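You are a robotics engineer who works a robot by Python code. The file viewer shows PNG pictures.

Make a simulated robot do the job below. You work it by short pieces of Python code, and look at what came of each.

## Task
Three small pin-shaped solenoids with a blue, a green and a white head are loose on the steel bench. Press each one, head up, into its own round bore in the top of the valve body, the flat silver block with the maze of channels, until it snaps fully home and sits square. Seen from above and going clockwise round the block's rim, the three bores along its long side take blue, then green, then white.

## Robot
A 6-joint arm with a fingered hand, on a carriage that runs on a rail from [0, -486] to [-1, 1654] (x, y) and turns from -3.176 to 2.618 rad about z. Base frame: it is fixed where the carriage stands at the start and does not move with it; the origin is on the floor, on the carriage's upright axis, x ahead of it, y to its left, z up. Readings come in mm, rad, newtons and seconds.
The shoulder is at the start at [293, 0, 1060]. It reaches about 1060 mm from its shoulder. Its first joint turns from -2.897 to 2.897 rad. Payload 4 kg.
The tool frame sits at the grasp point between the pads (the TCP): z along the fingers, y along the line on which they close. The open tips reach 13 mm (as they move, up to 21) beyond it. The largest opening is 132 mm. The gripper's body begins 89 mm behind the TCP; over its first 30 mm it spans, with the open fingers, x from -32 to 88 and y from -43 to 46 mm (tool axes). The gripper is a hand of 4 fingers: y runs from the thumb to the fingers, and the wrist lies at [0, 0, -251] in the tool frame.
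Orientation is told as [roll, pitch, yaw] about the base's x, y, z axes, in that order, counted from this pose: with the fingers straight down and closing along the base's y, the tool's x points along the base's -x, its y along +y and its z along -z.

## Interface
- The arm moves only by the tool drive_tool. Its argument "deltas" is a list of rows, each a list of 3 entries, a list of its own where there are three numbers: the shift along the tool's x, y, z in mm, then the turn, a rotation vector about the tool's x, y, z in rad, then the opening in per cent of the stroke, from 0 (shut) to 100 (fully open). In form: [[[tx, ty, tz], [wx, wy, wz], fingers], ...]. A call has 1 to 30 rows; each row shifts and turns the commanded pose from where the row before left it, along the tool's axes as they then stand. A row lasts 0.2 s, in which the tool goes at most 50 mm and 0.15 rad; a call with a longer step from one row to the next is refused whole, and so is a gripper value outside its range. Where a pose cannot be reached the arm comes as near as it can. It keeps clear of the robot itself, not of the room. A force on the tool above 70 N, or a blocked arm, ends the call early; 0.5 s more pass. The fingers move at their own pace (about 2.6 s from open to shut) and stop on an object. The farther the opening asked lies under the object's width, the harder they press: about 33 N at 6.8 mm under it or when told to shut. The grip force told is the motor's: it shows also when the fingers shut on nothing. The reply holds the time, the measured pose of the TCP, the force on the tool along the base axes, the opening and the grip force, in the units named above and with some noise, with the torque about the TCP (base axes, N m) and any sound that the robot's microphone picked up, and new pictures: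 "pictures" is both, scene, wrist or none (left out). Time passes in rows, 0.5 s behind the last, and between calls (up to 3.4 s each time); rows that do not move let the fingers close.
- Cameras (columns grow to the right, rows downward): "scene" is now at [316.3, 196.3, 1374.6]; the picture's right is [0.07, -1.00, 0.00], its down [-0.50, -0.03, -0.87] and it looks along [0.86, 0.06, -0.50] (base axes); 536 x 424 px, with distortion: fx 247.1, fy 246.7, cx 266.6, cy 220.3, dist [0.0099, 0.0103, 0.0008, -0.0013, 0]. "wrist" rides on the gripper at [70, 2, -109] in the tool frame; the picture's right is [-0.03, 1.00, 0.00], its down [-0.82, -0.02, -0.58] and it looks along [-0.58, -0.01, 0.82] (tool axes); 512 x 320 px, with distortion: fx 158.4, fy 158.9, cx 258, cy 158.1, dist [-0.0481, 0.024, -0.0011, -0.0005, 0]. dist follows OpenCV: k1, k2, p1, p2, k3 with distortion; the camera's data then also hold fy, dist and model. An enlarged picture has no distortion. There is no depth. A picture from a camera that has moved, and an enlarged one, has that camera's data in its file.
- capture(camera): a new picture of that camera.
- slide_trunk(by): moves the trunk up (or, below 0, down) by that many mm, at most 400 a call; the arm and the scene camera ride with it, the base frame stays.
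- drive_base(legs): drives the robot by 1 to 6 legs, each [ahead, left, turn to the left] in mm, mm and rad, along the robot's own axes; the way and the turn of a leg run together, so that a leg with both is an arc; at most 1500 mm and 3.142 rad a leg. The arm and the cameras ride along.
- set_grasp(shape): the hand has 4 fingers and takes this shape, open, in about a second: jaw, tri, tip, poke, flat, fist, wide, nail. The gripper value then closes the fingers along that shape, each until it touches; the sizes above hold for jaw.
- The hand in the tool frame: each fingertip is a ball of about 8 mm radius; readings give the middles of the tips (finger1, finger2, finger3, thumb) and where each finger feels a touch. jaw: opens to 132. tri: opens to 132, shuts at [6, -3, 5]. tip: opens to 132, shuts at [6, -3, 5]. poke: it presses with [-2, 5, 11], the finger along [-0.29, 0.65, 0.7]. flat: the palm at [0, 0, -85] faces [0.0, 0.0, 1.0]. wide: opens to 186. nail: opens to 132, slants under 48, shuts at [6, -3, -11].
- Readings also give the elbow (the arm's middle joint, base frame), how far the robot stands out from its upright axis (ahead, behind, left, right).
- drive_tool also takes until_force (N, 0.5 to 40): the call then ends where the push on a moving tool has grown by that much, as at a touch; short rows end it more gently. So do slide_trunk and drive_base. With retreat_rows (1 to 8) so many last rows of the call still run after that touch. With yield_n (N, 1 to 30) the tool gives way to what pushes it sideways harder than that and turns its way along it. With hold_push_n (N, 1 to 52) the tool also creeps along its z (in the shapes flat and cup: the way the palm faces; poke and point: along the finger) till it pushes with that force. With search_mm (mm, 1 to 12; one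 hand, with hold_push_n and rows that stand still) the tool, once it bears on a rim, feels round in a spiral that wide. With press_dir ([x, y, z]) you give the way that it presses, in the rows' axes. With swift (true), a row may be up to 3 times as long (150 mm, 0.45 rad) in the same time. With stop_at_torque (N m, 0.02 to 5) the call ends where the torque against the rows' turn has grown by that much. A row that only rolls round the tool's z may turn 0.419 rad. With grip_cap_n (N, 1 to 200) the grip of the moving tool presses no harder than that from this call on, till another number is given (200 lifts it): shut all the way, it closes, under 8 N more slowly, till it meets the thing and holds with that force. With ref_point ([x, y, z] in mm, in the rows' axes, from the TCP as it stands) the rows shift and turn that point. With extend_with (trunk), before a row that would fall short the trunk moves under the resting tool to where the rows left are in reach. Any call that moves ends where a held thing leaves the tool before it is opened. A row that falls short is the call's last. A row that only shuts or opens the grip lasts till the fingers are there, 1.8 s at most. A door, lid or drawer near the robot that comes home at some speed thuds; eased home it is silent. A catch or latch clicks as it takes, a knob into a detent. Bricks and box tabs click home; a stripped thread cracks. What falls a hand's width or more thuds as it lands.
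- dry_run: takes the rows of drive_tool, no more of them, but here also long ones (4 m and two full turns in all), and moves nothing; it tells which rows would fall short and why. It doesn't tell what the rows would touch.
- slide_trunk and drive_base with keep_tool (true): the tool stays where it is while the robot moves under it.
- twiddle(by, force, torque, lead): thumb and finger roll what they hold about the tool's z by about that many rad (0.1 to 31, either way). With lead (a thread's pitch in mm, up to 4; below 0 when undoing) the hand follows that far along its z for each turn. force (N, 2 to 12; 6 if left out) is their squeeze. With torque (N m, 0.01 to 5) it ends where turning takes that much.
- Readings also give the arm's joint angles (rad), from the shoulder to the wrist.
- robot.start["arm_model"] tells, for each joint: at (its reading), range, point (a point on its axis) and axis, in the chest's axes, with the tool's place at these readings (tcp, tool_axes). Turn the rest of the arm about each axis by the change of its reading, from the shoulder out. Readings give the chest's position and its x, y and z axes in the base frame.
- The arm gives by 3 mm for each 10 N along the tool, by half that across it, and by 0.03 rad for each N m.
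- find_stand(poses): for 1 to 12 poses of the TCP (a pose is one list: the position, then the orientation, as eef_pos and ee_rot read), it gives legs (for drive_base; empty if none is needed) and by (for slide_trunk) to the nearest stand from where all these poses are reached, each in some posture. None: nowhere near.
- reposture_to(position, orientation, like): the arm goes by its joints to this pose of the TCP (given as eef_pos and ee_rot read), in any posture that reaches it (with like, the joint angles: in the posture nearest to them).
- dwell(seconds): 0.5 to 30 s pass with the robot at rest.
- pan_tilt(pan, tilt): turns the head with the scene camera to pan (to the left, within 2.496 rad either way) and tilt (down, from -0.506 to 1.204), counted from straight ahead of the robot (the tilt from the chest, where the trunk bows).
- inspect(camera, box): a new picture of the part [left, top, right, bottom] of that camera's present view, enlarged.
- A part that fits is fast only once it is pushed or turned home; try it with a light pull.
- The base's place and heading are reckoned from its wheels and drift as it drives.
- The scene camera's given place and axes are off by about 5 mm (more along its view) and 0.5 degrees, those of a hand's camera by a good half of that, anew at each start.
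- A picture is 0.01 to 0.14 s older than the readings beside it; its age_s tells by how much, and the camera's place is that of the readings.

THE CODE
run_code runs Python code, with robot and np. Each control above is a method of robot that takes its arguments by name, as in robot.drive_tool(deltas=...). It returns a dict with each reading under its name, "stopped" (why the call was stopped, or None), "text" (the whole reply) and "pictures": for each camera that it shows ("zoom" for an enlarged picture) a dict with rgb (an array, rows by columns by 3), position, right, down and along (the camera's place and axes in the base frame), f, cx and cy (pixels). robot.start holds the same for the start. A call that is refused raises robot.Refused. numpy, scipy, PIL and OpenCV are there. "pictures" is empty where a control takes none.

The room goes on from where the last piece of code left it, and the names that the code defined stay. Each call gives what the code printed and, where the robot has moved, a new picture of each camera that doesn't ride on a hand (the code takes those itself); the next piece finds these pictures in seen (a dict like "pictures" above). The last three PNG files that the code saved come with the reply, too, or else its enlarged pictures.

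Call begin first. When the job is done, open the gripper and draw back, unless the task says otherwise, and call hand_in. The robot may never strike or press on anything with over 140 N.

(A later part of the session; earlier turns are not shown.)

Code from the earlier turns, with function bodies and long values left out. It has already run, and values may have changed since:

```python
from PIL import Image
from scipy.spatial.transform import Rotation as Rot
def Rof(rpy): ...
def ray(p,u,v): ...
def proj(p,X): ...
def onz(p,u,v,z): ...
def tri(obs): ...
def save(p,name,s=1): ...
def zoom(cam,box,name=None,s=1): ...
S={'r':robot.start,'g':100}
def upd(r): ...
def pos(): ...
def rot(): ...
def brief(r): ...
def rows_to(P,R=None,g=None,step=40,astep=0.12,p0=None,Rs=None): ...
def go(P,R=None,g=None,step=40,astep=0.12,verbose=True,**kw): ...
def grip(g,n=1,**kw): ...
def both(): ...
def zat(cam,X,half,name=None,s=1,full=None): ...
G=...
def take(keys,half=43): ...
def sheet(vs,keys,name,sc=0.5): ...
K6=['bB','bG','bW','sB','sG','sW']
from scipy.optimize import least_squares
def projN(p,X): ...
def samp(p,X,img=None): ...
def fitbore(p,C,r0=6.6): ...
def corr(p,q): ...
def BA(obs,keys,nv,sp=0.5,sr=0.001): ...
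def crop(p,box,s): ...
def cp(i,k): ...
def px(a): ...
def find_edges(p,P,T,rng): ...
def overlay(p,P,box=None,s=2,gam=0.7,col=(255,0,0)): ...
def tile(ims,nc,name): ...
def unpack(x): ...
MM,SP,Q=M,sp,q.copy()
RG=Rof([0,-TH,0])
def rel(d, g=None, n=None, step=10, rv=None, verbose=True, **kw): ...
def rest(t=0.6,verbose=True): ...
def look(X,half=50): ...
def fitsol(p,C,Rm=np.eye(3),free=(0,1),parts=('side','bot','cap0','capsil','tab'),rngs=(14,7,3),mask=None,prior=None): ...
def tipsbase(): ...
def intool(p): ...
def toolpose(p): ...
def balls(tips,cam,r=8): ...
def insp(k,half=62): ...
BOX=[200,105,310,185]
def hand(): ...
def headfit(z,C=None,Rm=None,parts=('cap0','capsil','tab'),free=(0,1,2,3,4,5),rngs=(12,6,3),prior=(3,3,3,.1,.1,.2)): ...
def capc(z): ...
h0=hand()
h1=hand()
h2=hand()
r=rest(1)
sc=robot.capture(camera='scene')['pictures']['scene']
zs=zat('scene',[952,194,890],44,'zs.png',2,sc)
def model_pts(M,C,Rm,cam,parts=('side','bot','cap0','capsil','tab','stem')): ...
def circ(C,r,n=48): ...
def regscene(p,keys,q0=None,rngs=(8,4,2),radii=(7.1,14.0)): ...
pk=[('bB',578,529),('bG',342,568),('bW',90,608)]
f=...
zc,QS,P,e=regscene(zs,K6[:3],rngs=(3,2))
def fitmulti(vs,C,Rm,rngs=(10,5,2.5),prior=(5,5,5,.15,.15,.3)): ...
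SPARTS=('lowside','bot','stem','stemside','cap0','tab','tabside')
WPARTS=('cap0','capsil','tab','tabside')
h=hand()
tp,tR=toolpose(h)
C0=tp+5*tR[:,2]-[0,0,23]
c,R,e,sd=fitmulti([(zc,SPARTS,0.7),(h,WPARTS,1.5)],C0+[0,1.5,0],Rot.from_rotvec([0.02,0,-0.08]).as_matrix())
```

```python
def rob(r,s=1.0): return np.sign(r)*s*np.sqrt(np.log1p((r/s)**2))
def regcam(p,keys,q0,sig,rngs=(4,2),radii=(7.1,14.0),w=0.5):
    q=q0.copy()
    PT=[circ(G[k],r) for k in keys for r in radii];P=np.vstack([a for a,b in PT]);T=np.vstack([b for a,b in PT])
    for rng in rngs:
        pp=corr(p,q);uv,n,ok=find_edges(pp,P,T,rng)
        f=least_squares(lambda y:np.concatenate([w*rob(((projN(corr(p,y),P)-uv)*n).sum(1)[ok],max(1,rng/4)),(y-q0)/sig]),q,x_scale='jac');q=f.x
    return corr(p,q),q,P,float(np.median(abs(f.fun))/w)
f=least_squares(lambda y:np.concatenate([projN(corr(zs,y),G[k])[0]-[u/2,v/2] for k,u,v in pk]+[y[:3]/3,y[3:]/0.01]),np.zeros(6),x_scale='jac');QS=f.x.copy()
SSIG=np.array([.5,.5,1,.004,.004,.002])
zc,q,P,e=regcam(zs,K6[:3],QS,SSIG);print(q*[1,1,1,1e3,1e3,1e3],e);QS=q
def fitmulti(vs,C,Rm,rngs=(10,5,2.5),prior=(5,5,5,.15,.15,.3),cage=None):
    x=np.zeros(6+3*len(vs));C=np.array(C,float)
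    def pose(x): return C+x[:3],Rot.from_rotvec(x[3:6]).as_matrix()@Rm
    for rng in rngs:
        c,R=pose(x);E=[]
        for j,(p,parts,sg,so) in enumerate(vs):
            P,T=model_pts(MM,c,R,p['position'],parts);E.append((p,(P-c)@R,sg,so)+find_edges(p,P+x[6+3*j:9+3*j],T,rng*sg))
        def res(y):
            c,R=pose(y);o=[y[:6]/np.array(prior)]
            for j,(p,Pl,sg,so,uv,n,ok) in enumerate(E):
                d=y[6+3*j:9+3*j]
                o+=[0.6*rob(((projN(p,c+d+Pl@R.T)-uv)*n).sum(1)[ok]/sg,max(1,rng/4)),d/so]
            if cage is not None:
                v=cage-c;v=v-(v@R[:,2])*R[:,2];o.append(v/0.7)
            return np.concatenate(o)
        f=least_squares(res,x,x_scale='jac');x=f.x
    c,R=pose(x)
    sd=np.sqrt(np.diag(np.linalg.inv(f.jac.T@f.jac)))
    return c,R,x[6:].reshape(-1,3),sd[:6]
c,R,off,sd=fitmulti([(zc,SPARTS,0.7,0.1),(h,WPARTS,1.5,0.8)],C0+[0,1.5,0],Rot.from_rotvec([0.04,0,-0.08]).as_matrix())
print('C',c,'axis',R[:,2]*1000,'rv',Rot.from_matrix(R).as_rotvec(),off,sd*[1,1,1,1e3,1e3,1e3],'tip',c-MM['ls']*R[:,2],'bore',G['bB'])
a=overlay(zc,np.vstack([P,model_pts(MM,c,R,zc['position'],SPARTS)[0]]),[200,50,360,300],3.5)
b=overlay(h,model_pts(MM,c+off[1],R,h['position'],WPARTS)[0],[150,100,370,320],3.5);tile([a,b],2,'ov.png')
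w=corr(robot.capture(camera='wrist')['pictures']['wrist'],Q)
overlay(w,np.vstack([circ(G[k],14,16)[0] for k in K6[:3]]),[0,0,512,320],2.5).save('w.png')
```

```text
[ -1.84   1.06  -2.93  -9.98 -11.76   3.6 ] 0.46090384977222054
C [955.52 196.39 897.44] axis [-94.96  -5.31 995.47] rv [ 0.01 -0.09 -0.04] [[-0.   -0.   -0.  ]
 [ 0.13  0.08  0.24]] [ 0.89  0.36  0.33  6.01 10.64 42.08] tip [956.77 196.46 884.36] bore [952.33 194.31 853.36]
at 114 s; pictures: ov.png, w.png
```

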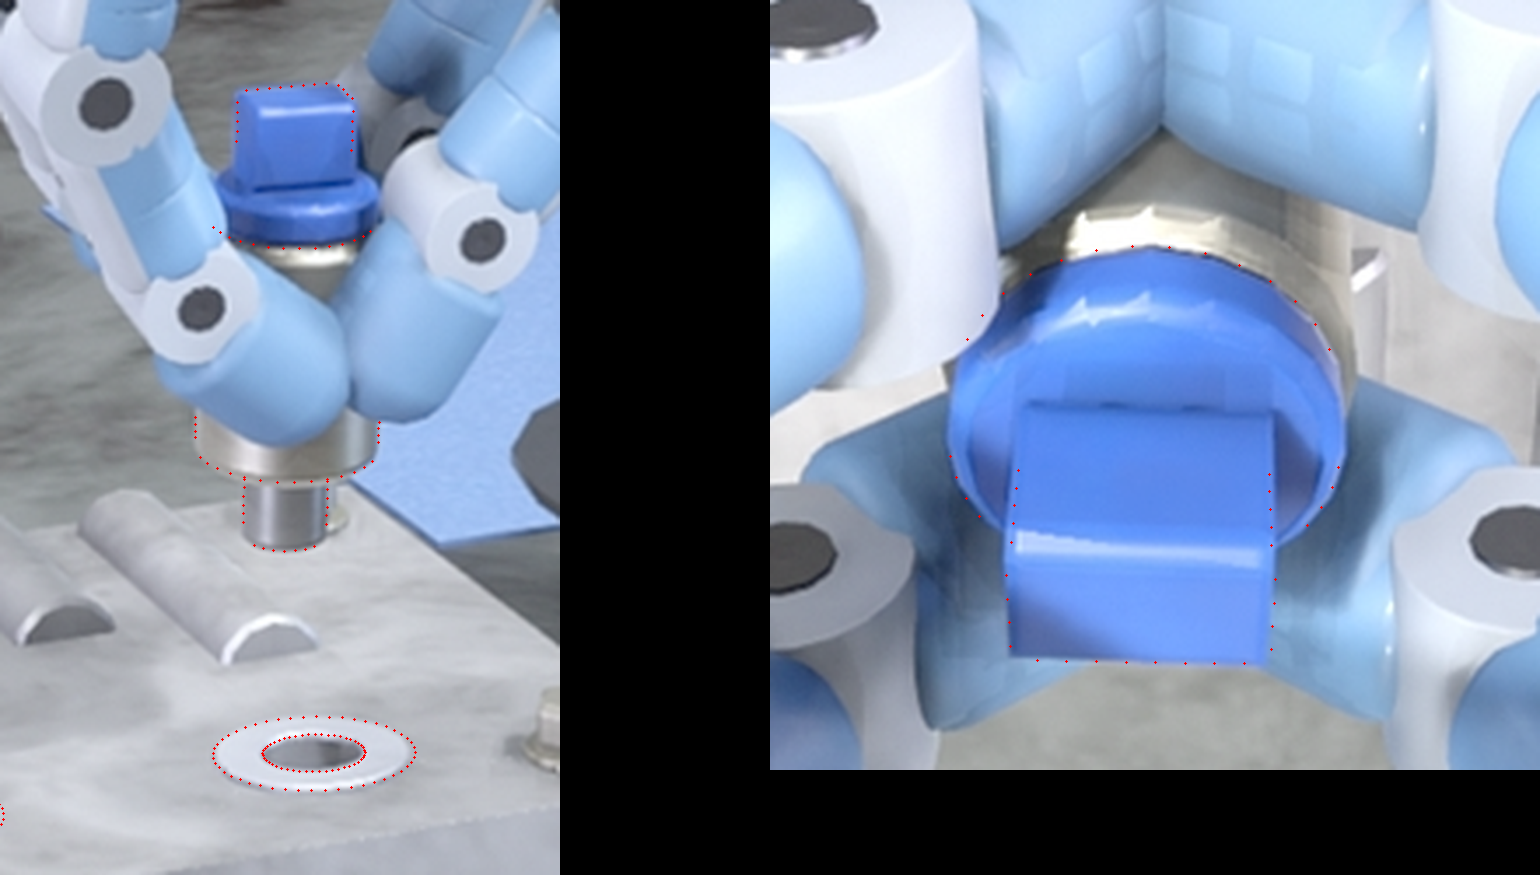

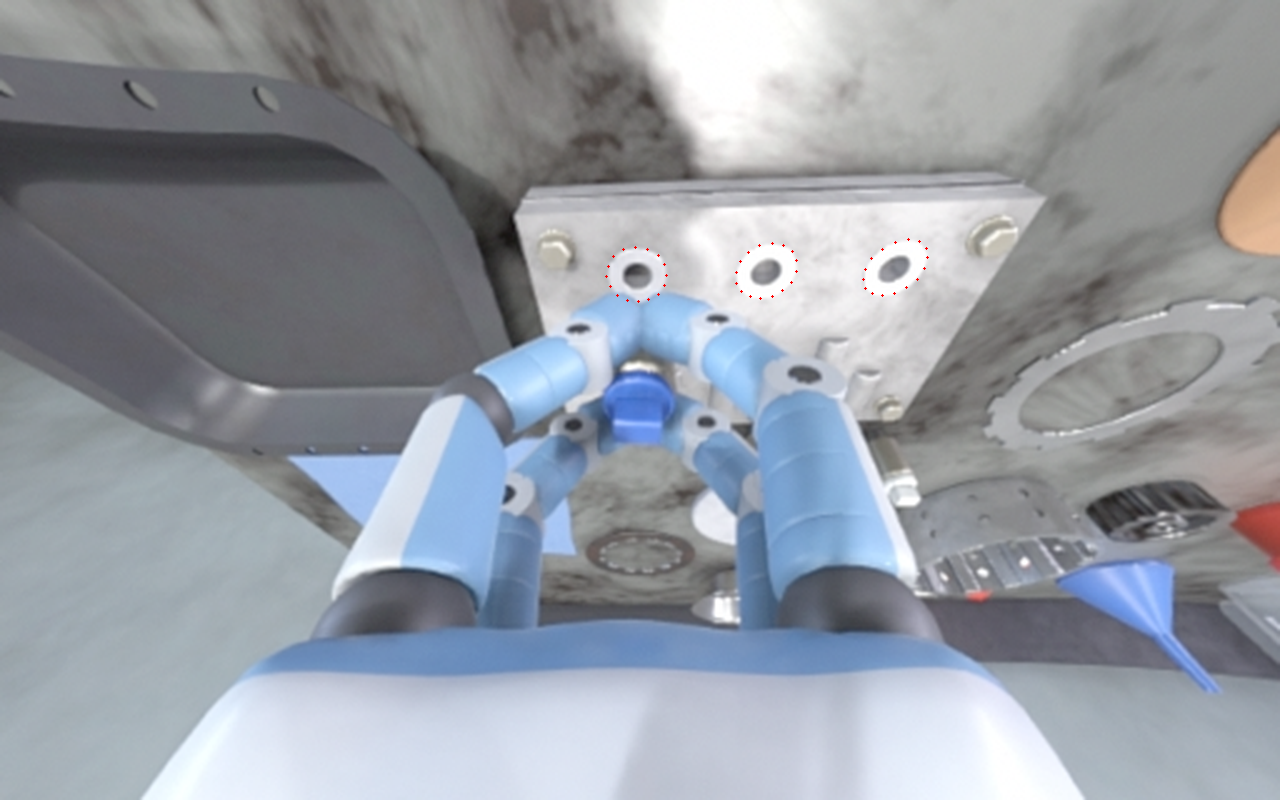

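```python
HELD={}
def sethold(c,R,h):
    tp,tR=toolpose(h);HELD['c']=tR.T@(c-tp);HELD['R']=tR.T@R
sethold(c+off[1],R,h)
WSIG=np.array([.8,.8,.8,.0012,.0012,.0012])
def measure(bore,skeys,wkeys,rngs=(8,4,2.5),sparts=SPARTS,show=True):
    rest(0.8,False)
    sc=robot.capture(camera='scene')['pictures']['scene']
    zs=zat('scene',[952,G[bore][1]*0.7+254*0.3,885],44,full=sc)
    zc,q,P,e=regcam(zs,skeys,QS,SSIG)
    h=hand();dq=np.zeros(6);ew=None
    if wkeys:
        w=corr(robot.capture(camera='wrist')['pictures']['wrist'],Q)
        zz=corr(zat('wrist',np.mean([G[k] for k in wkeys],0),80,full=w),Q)
        _,dq,Pw,ew=regcam(zz,wkeys,np.zeros(6),WSIG,rngs=(7,4,2));h=corr(h,dq)
    tp,tR=toolpose(h)
    c,R,off,sd=fitmulti([(zc,sparts,0.7,0.1),(h,WPARTS,1.5,0.4 if wkeys else 0.8)],tp+tR@HELD['c'],tR@HELD['R'],rngs=rngs)
    old=HELD['c'].copy();sethold(c+off[1],R,h)
    tip=c-MM['ls']*R[:,2]
    print('tip-bore',tip-G[bore],'axis',R[:2,2]*1000,'yaw',round(Rot.from_matrix(R).as_rotvec()[2],3),'off',off[1],'dq',dq[:3],'e',round(e,2),ew,'inhand',HELD['c'],HELD['R'][:,2],'tcp',tp)
    if show:
        u,v=projN(zc,c)[0];u=int(u);v=int(v)
        a=overlay(zc,np.vstack([P,model_pts(MM,c,R,zc['position'],sparts)[0]]),[u-130,v-130,u+110,v+90],3.5)
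        b=overlay(h,model_pts(MM,c+off[1],R,h['position'],WPARTS)[0],[150,100,370,320],3.5);tile([a,b],2,'ov.png')
    return c,R,tip
def align(c,R,target,upright=True,yaw=None,step=5,**kw):
    tip=c-MM['ls']*R[:,2];rv=np.zeros(3)
    if upright:
        ax=np.cross(R[:,2],[0,0,1]);rv=ax/max(np.linalg.norm(ax),1e-9)*np.arcsin(np.linalg.norm(ax))
    dR=Rot.from_rotvec(rv).as_matrix()
    if yaw is not None: dR=Rot.from_rotvec([0,0,yaw]).as_matrix()@dR
    tipT=rot()@(HELD['c']-MM['ls']*HELD['R'][:,2])
    d=np.array(target)-tip+tipT-dR@tipT
    return go(pos()+d,dR@rot(),step=step,astep=0.04,**kw)
r=align(c,R,G['bB']+[0,0,22],yaw=0.04)
c,R,tip=measure('bB',K6[:3],['bG'])
r=align(c,R,G['bB']+[0,0,6])
c,R,tip=measure('bB',K6[:3],['bG'])
```

```text
t 114.7 pos [952.3, 193.5, 916.9] rot [-0.003, -0.104, 0.041] F [-0.1, -0.2, -2.1] T [0.03, 0.04, 0.02] w 0.2 ff 14.5 stop None
tip-bore [ 0.45  0.52 22.13] axis [-11.99  -8.42] yaw -0.009 off [ 0.03 -0.18  0.21] dq [-0.49 -0.18 -0.57] e 0.45 0.2787494497267513 inhand [ 1.48  1.29 29.42] [-0.09 -0.01 -1.  ] tcp [951.08 193.29 918.25]
t 116.7 pos [952.6, 192.7, 900.2] rot [-0.016, -0.088, 0.04] F [0.2, 0.1, -0.9] T [-0.01, 0.0, 0.02] w 0.2 ff 15.1 stop None
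tip-bore [ 0.66 -0.66  5.31] axis [-6.74 -0.1 ] yaw -0.018 off [-0.02 -0.2   0.22] dq [-1.19  0.25 -0.12] e 0.36 0.2694800606285442 inhand [ 0.43  1.41 30.48] [-0.08 -0.01 -1.  ] tcp [950.68 192.39 902.45]
at 117 s; pictures: scene, ov.png
```

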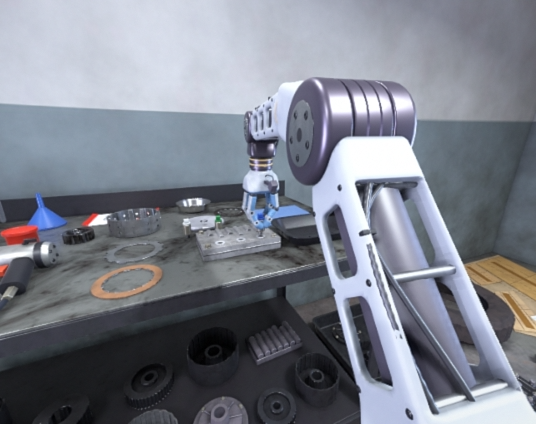

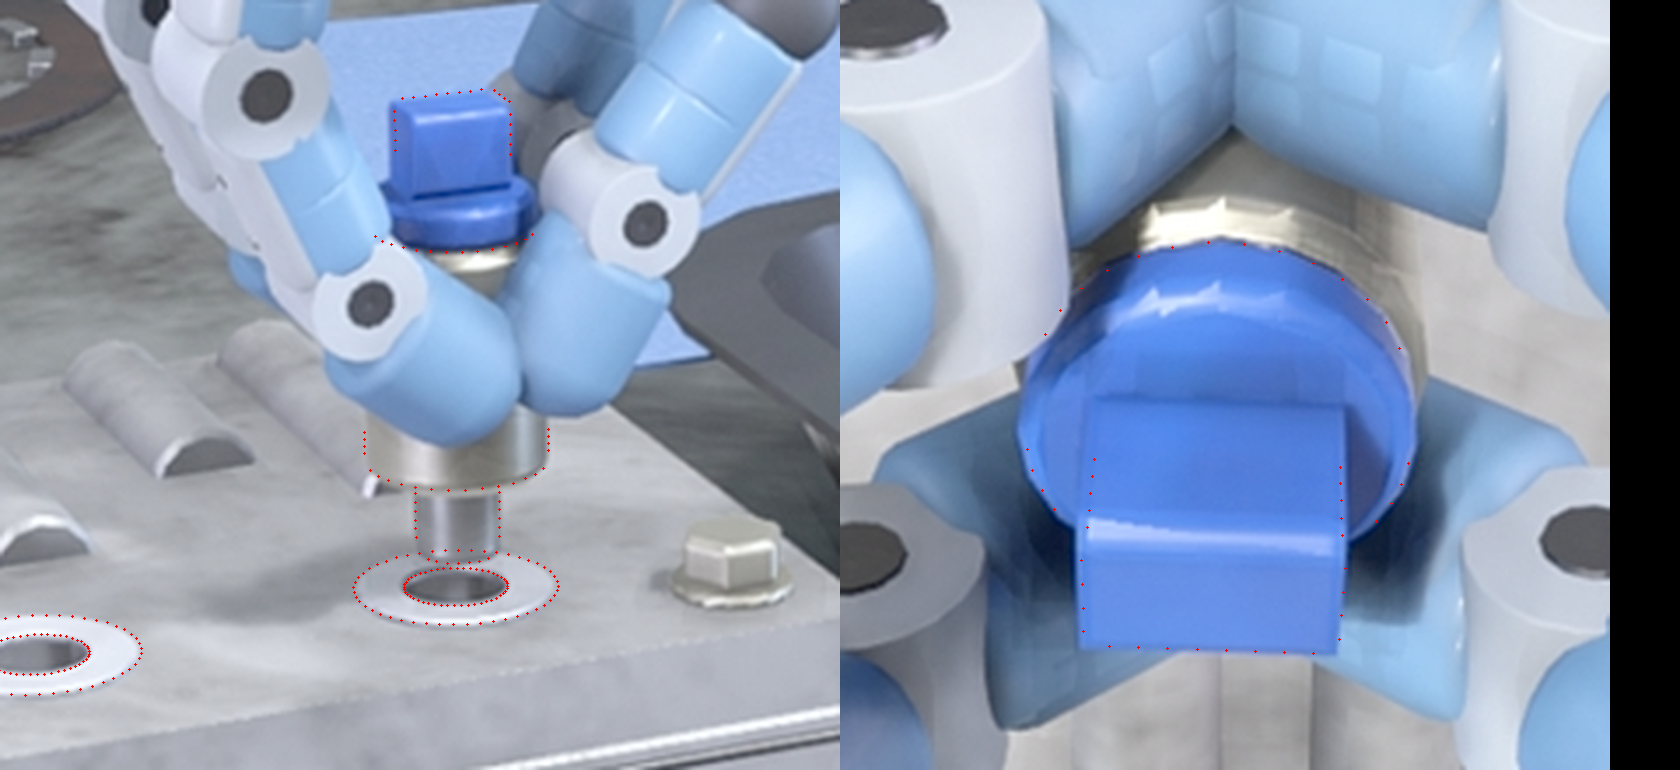

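```python
def extra(r):
    ls=[l for l in r['text'].split('\n') if not l.startswith(('t:','eef','ee_','ft_','grip_w','finger_f','shape','fingertips','joint','elbow','trunk','robot x','stands','chest','head'))]
    if ls: print('   ',ls)
r=rel([-0.5,0.5,0],n=1)
r=rel([0,0,-19],n=16,until_force=4);extra(r)
r=rest(0.8);extra(r)
def side(bore,name='zs.png',half=30,s=2):
    sc=corr(robot.capture(camera='scene')['pictures']['scene'],QS)
    return corr(zat('scene',G[bore]+[0,0,25],half,name,s,sc),QS)
z=side('bB');h=hand();save(h,'h.png',2);print(toolpose(h)[0])
```

```text
t 118.0 pos [951.3, 193.4, 901.0] rot [-0.016, -0.088, 0.04] F [0.1, -0.8, -1.3] T [-0.01, -0.01, 0.03] w 0.2 ff 14.4 stop None
t 121.7 pos [950.5, 194.0, 882.8] rot [-0.016, -0.087, 0.04] F [0.5, 0.2, 2.5] T [0.03, 0.0, -0.01] w 0.2 ff 15.2 stop None
t 122.5 pos [950.5, 194.0, 882.4] rot [-0.016, -0.088, 0.04] F [0.5, -0.7, 1.9] T [-0.01, 0.01, 0.0] w 0.2 ff 14.7 stop None
    ['mean force: [0.83, 0.07, 1.86]']
[950.42 193.38 883.44]
at 122 s; pictures: scene, zs.png, h.png
```

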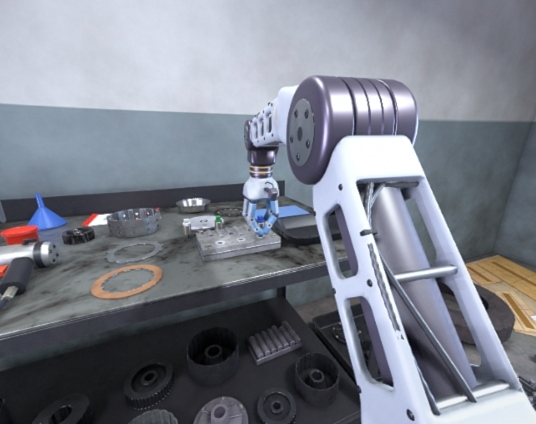

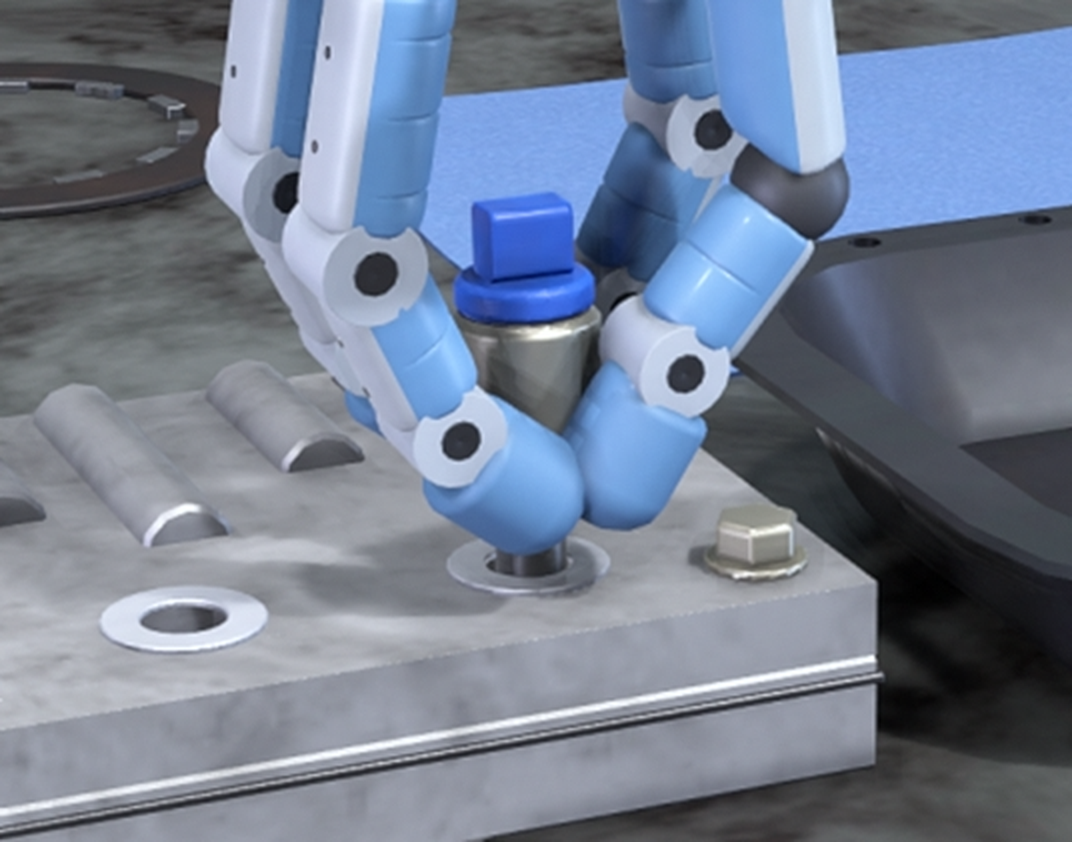

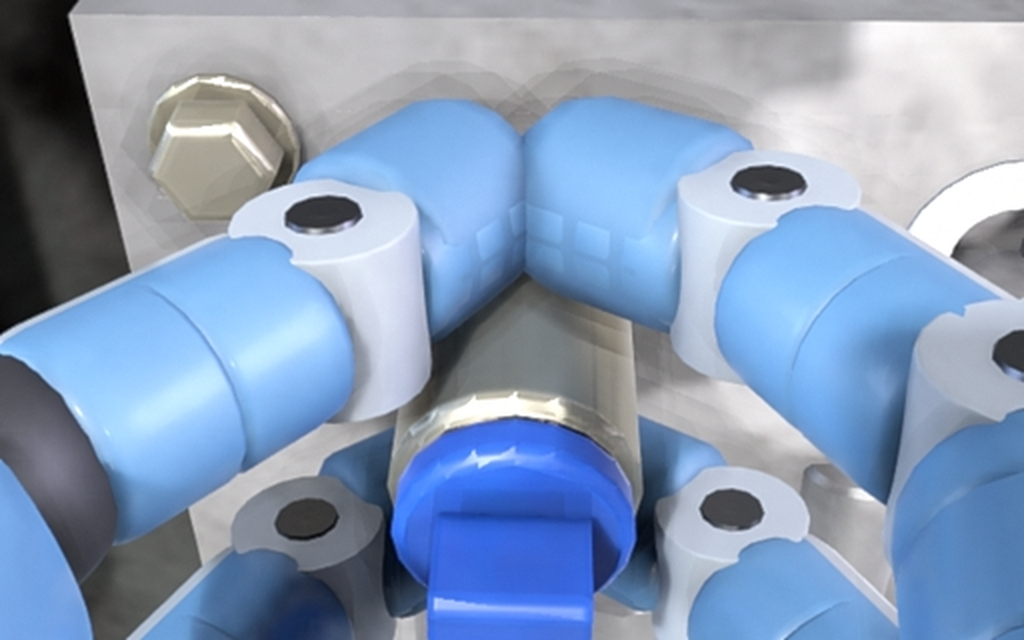

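```python
BOX=[200,115,320,205]
HELD['c']=HELD['c']+10*HELD['R'][:,2]
c,R,tip=measure('bB',K6[1:3],['bG'],sparts=('topside','cap0','tab','tabside','capsil'))
z=side('bB',half=16)
```

```text
tip-bore [ 4.39 -1.74 -3.33] axis [-55.27  28.38] yaw -0.036 off [0.2  0.01 0.45] dq [-0.29  0.17 -0.52] e 0.45 0.44128918543984064 inhand [-4.12 -0.04 20.81] [-0.03  0.01 -1.  ] tcp [950.23 193.09 883.95]
at 123 s; pictures: scene, ov.png, zs.png
```

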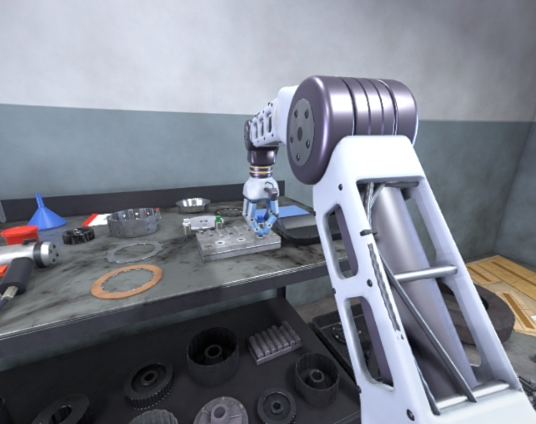

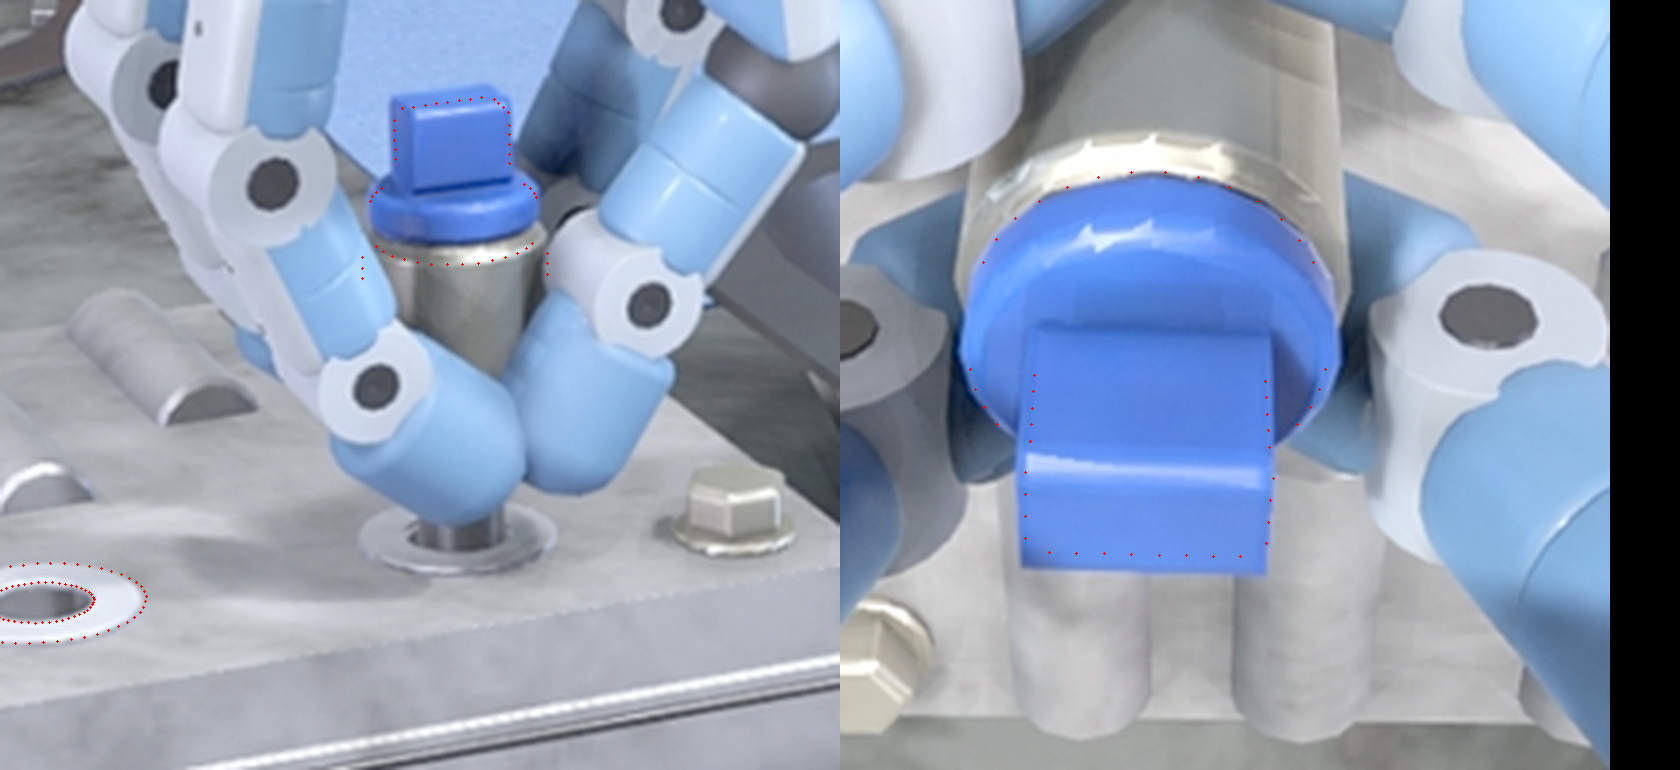

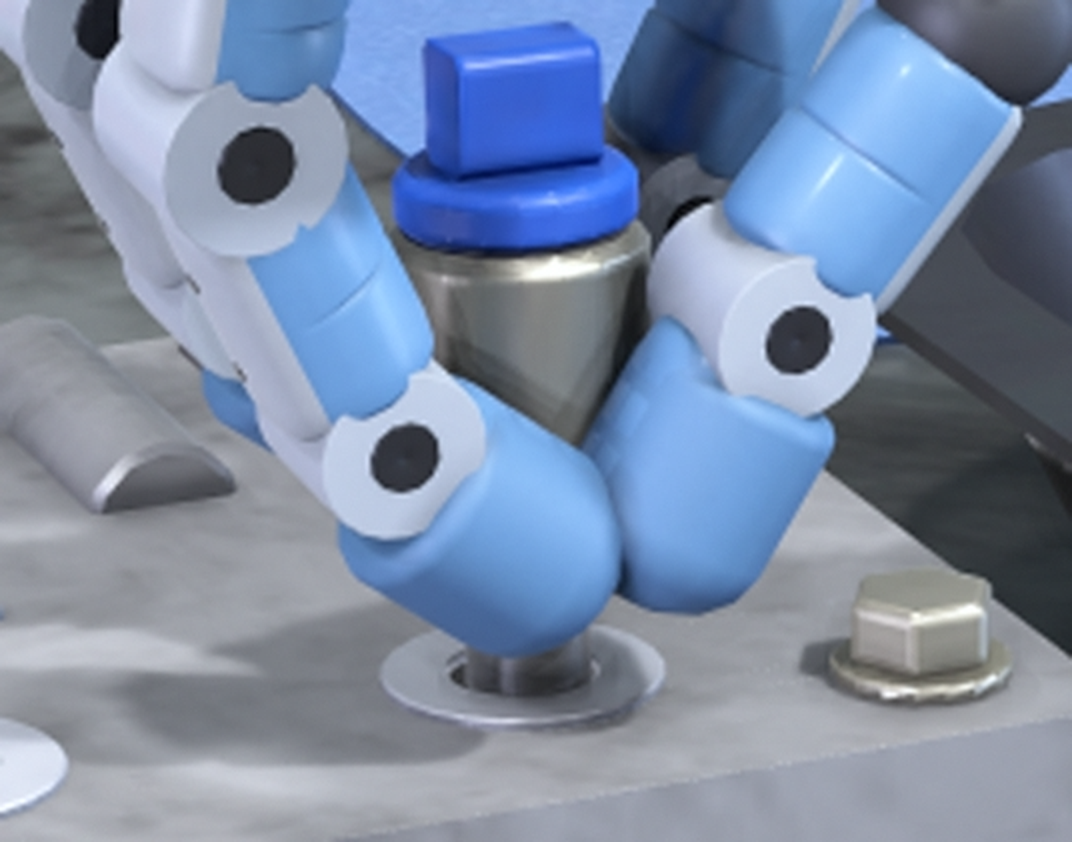

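```python
tp,tR=toolpose(hand())
HELD['c']=tR.T@(G['bB']+[0,0,12.5]-np.array([950.23,193.09,883.95]));HELD['R']=tR.T
c,R,tip=measure('bB',K6[1:3],['bG'],sparts=('cap0','tab','tabside','capsil'),rngs=(5,3,2))
print(rest(3)['mean force'])
```

```text
tip-bore [-0.64 -0.13 -1.08] axis [11.79  8.31] yaw -0.012 off [-0.03 -0.28  0.23] dq [-0.25  0.17 -0.52] e 0.45 0.4600133680935868 inhand [ 0.02  1.1  18.37] [-0.1  -0.01 -0.99] tcp [950.24 193.14 883.96]
t 127.1 pos [950.5, 194.0, 882.4] rot [-0.016, -0.088, 0.04] F [0.9, 0.5, 0.9] T [0.03, -0.01, 0.02] w 0.2 ff 15.2 stop None
[0.4, -0.07, 1.88]
at 127 s; pictures: scene, ov.png
```

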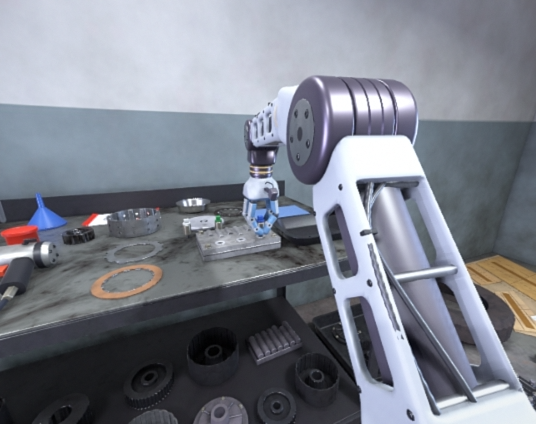

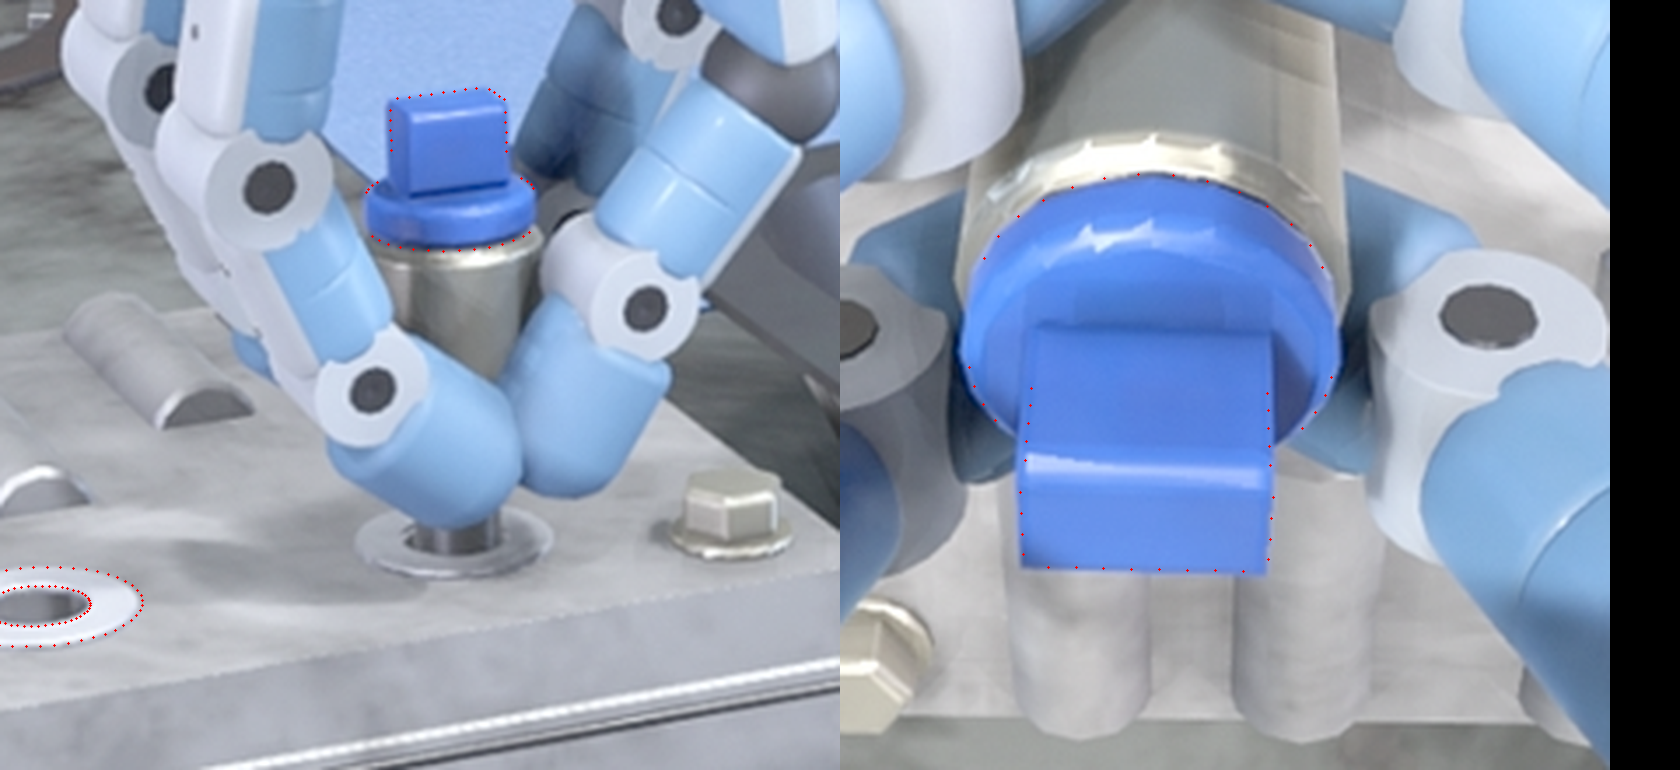

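```python
w=corr(robot.capture(camera='wrist')['pictures']['wrist'],Q)
z=zat('wrist',G['bW'],42,full=w)
z2=zat('wrist',G['bG'],42,full=w)
ims=[]
for p,k in [(corr(z,Q),'bW'),(corr(z2,Q),'bG'),(cp(2,'bB'),'bB'),(cp(8,'bW'),'bW'),(cp(6,'bG'),'bG'),(cp(8,'bG'),'bG')]:
    u,v=projN(p,G[k])[0];ims.append(crop(p,(int(u-70),int(v-70),int(u+70),int(v+70)),4))
tile(ims,3,'ov.png')
sc=corr(robot.capture(camera='scene')['pictures']['scene'],QS)
z=zat('scene',G['bB']+[0,0,2],8,'zs.png',1.5,sc)
```

```text
at 127 s; pictures: ov.png, zs.png
```

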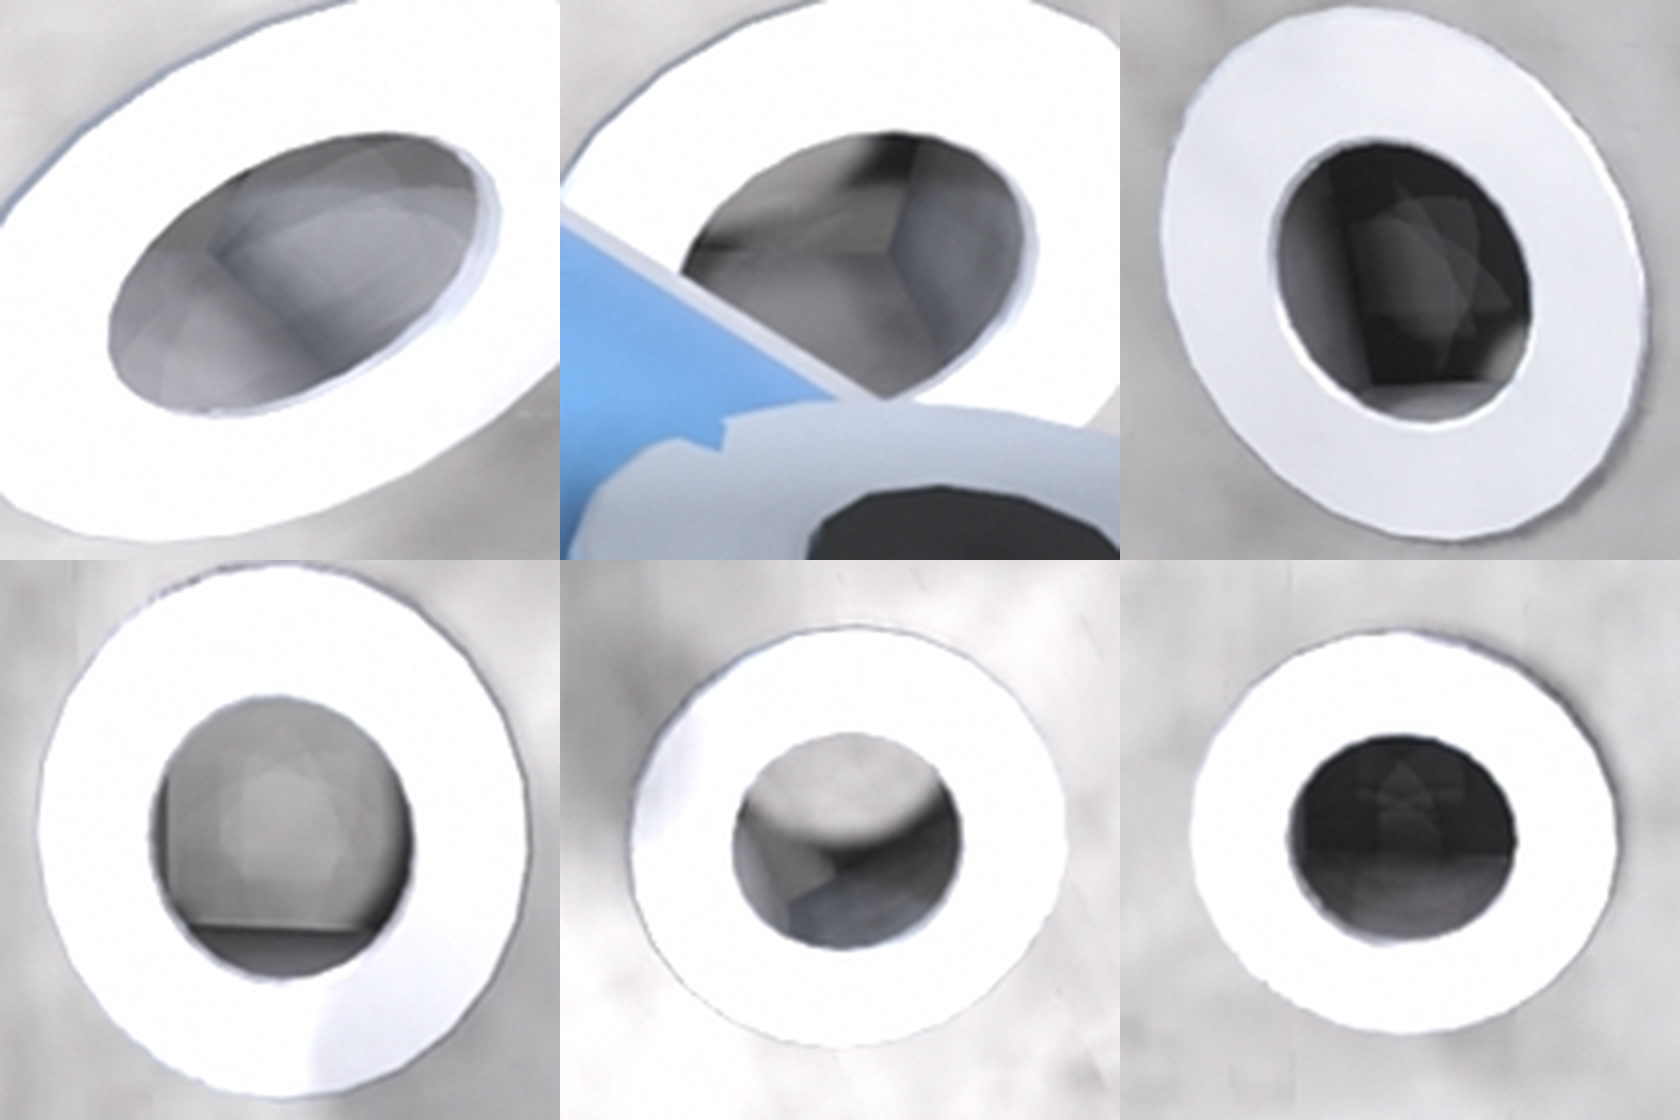

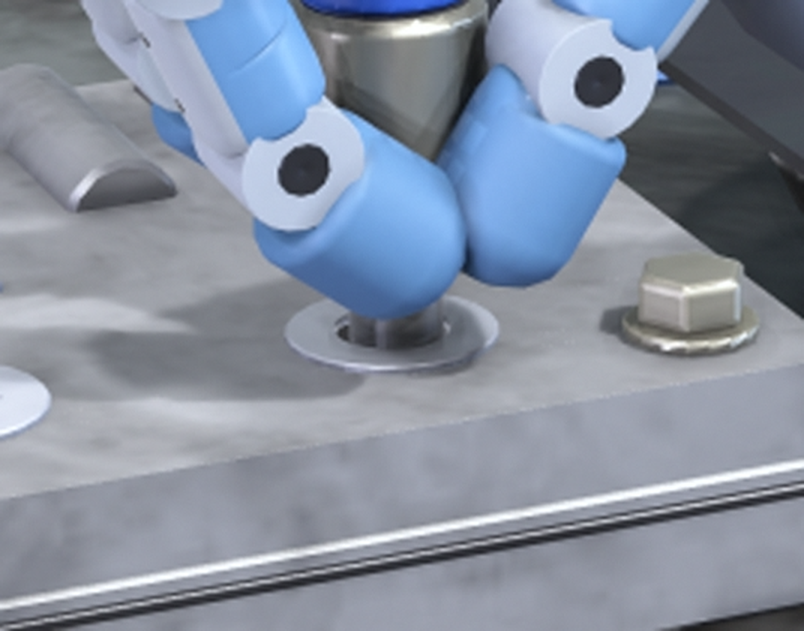

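```python
def cl(p,k,x,y):
    u,v=projN(p,G[k])[0];return (int(u-70)+(x+.5)/4-.5,int(v-70)+(y+.5)/4-.5)
def shifted(p,k):
    # camera relative to this bore, re-registered on its ring
    c,r,e=fitbore(p,G[k],7.1);o=dict(p);o['position']=p['position']-c;return o
zW=corr(zat('wrist',G['bW'],42,full=w),Q);zG=corr(zat('wrist',G['bG'],42,full=w),Q)
a=(shifted(zW,'bW'),*cl(zW,'bW',213,252));b=(shifted(zG,'bG'),*cl(zG,'bG',888-560,255))
print('corner ++',tri([a,b]))
p=cp(2,'bB');p2=shifted(p,'bB');p3=cp(8,'bW');p4=shifted(p3,'bW');p5=cp(6,'bG');p6=shifted(p5,'bG')
for z in(-10,-12,-13,-14,-15,-16):
    print(z,onz(*a,z),onz(*b,z),onz(p2,*cl(p,'bB',1372-1120,385),z),onz(p4,*cl(p3,'bW',165,925-560),z),onz(p6,*cl(p5,'bG',790-560,903-560),z))
```

```text
corner ++ (array([  6.9 ,   6.98, -12.93]), [0.14, 0.14])
-10 [  4.93   4.43 -10.  ] [  5.23   5.73 -10.  ] [  6.68  -5.99 -10.  ] [ -6.95  -6.71 -10.  ] [  6.44   5.98 -10.  ]
-12 [  6.17   6.13 -12.  ] [  6.48   6.61 -12.  ] [  7.    -6.59 -12.  ] [ -7.07  -7.12 -12.  ] [  6.76   6.8  -12.  ]
-13 [  6.79   6.98 -13.  ] [  7.1    7.05 -13.  ] [  7.16  -6.9  -13.  ] [ -7.14  -7.33 -13.  ] [  6.92   7.21 -13.  ]
-14 [  7.41   7.83 -14.  ] [  7.73   7.49 -14.  ] [  7.31  -7.2  -14.  ] [ -7.2   -7.53 -14.  ] [  7.08   7.62 -14.  ]
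-15 [  8.03   8.68 -15.  ] [  8.35   7.93 -15.  ] [  7.47  -7.5  -15.  ] [ -7.26  -7.73 -15.  ] [  7.24   8.03 -15.  ]
-16 [  8.65   9.53 -16.  ] [  8.98   8.37 -16.  ] [  7.63  -7.81 -16.  ] [ -7.32  -7.94 -16.  ] [  7.4    8.44 -16.  ]
at 127 s; pictures: 301_zoom.png, 302_zoom.png
```

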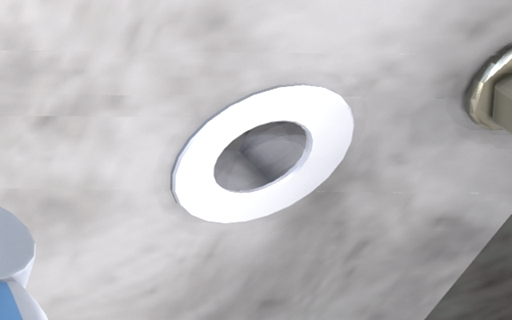

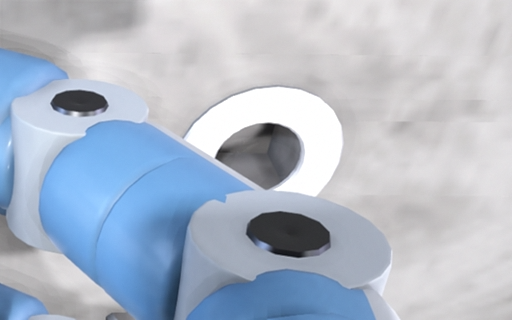

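```python
HP=('cap0','tab','tabside','capsil')
r=rel([0,0,2.8],n=4);rest(0.8);print(S['r']['mean force'])
c,R,tip=measure('bB',K6[1:3],['bG'],sparts=HP,rngs=(5,3,2))
r=rel([1.2,-0.3,0],n=2)
c,R,tip=measure('bB',K6[1:3],['bG'],sparts=HP,rngs=(5,3,2))
z=zat('scene',G['bB']+[0,0,2],8,'zs.png',1.5,sc)
```

```text
t 127.9 pos [950.5, 193.9, 883.3] rot [-0.016, -0.087, 0.04] F [0.2, 0.0, -0.7] T [0.02, -0.02, -0.01] w 0.2 ff 15.1 stop None
t 128.7 pos [949.4, 193.2, 885.3] rot [-0.016, -0.087, 0.04] F [-0.3, 0.0, -0.5] T [0.02, -0.02, 0.03] w 0.2 ff 15.2 stop None
[0.25, 0.13, -1.02]
tip-bore [-1.49  0.36 -0.03] axis [7.69 4.2 ] yaw 0.004 off [-0.03 -0.03 -0.05] dq [-1.11  0.17 -0.11] e 0.45 0.48920572137155055 inhand [ 1.57  1.23 17.6 ] [-0.1  -0.01 -1.  ] tcp [950.95 193.78 884.1 ]
t 130.0 pos [949.4, 193.2, 885.3] rot [-0.016, -0.087, 0.04] F [-0.5, 0.0, -1.1] T [0.01, 0.0, 0.0] w 0.2 ff 14.7 stop None
tip-bore [-1.53  0.4   0.01] axis [6.26 3.93] yaw 0.006 off [-0.02 -0.03 -0.04] dq [-1.09  0.15 -0.06] e 0.45 0.48734706647886095 inhand [ 1.61  1.24 17.49] [-0.1  -0.01 -1.  ] tcp [950.96 193.79 884.04]
at 131 s; pictures: scene, ov.png, zs.png
```

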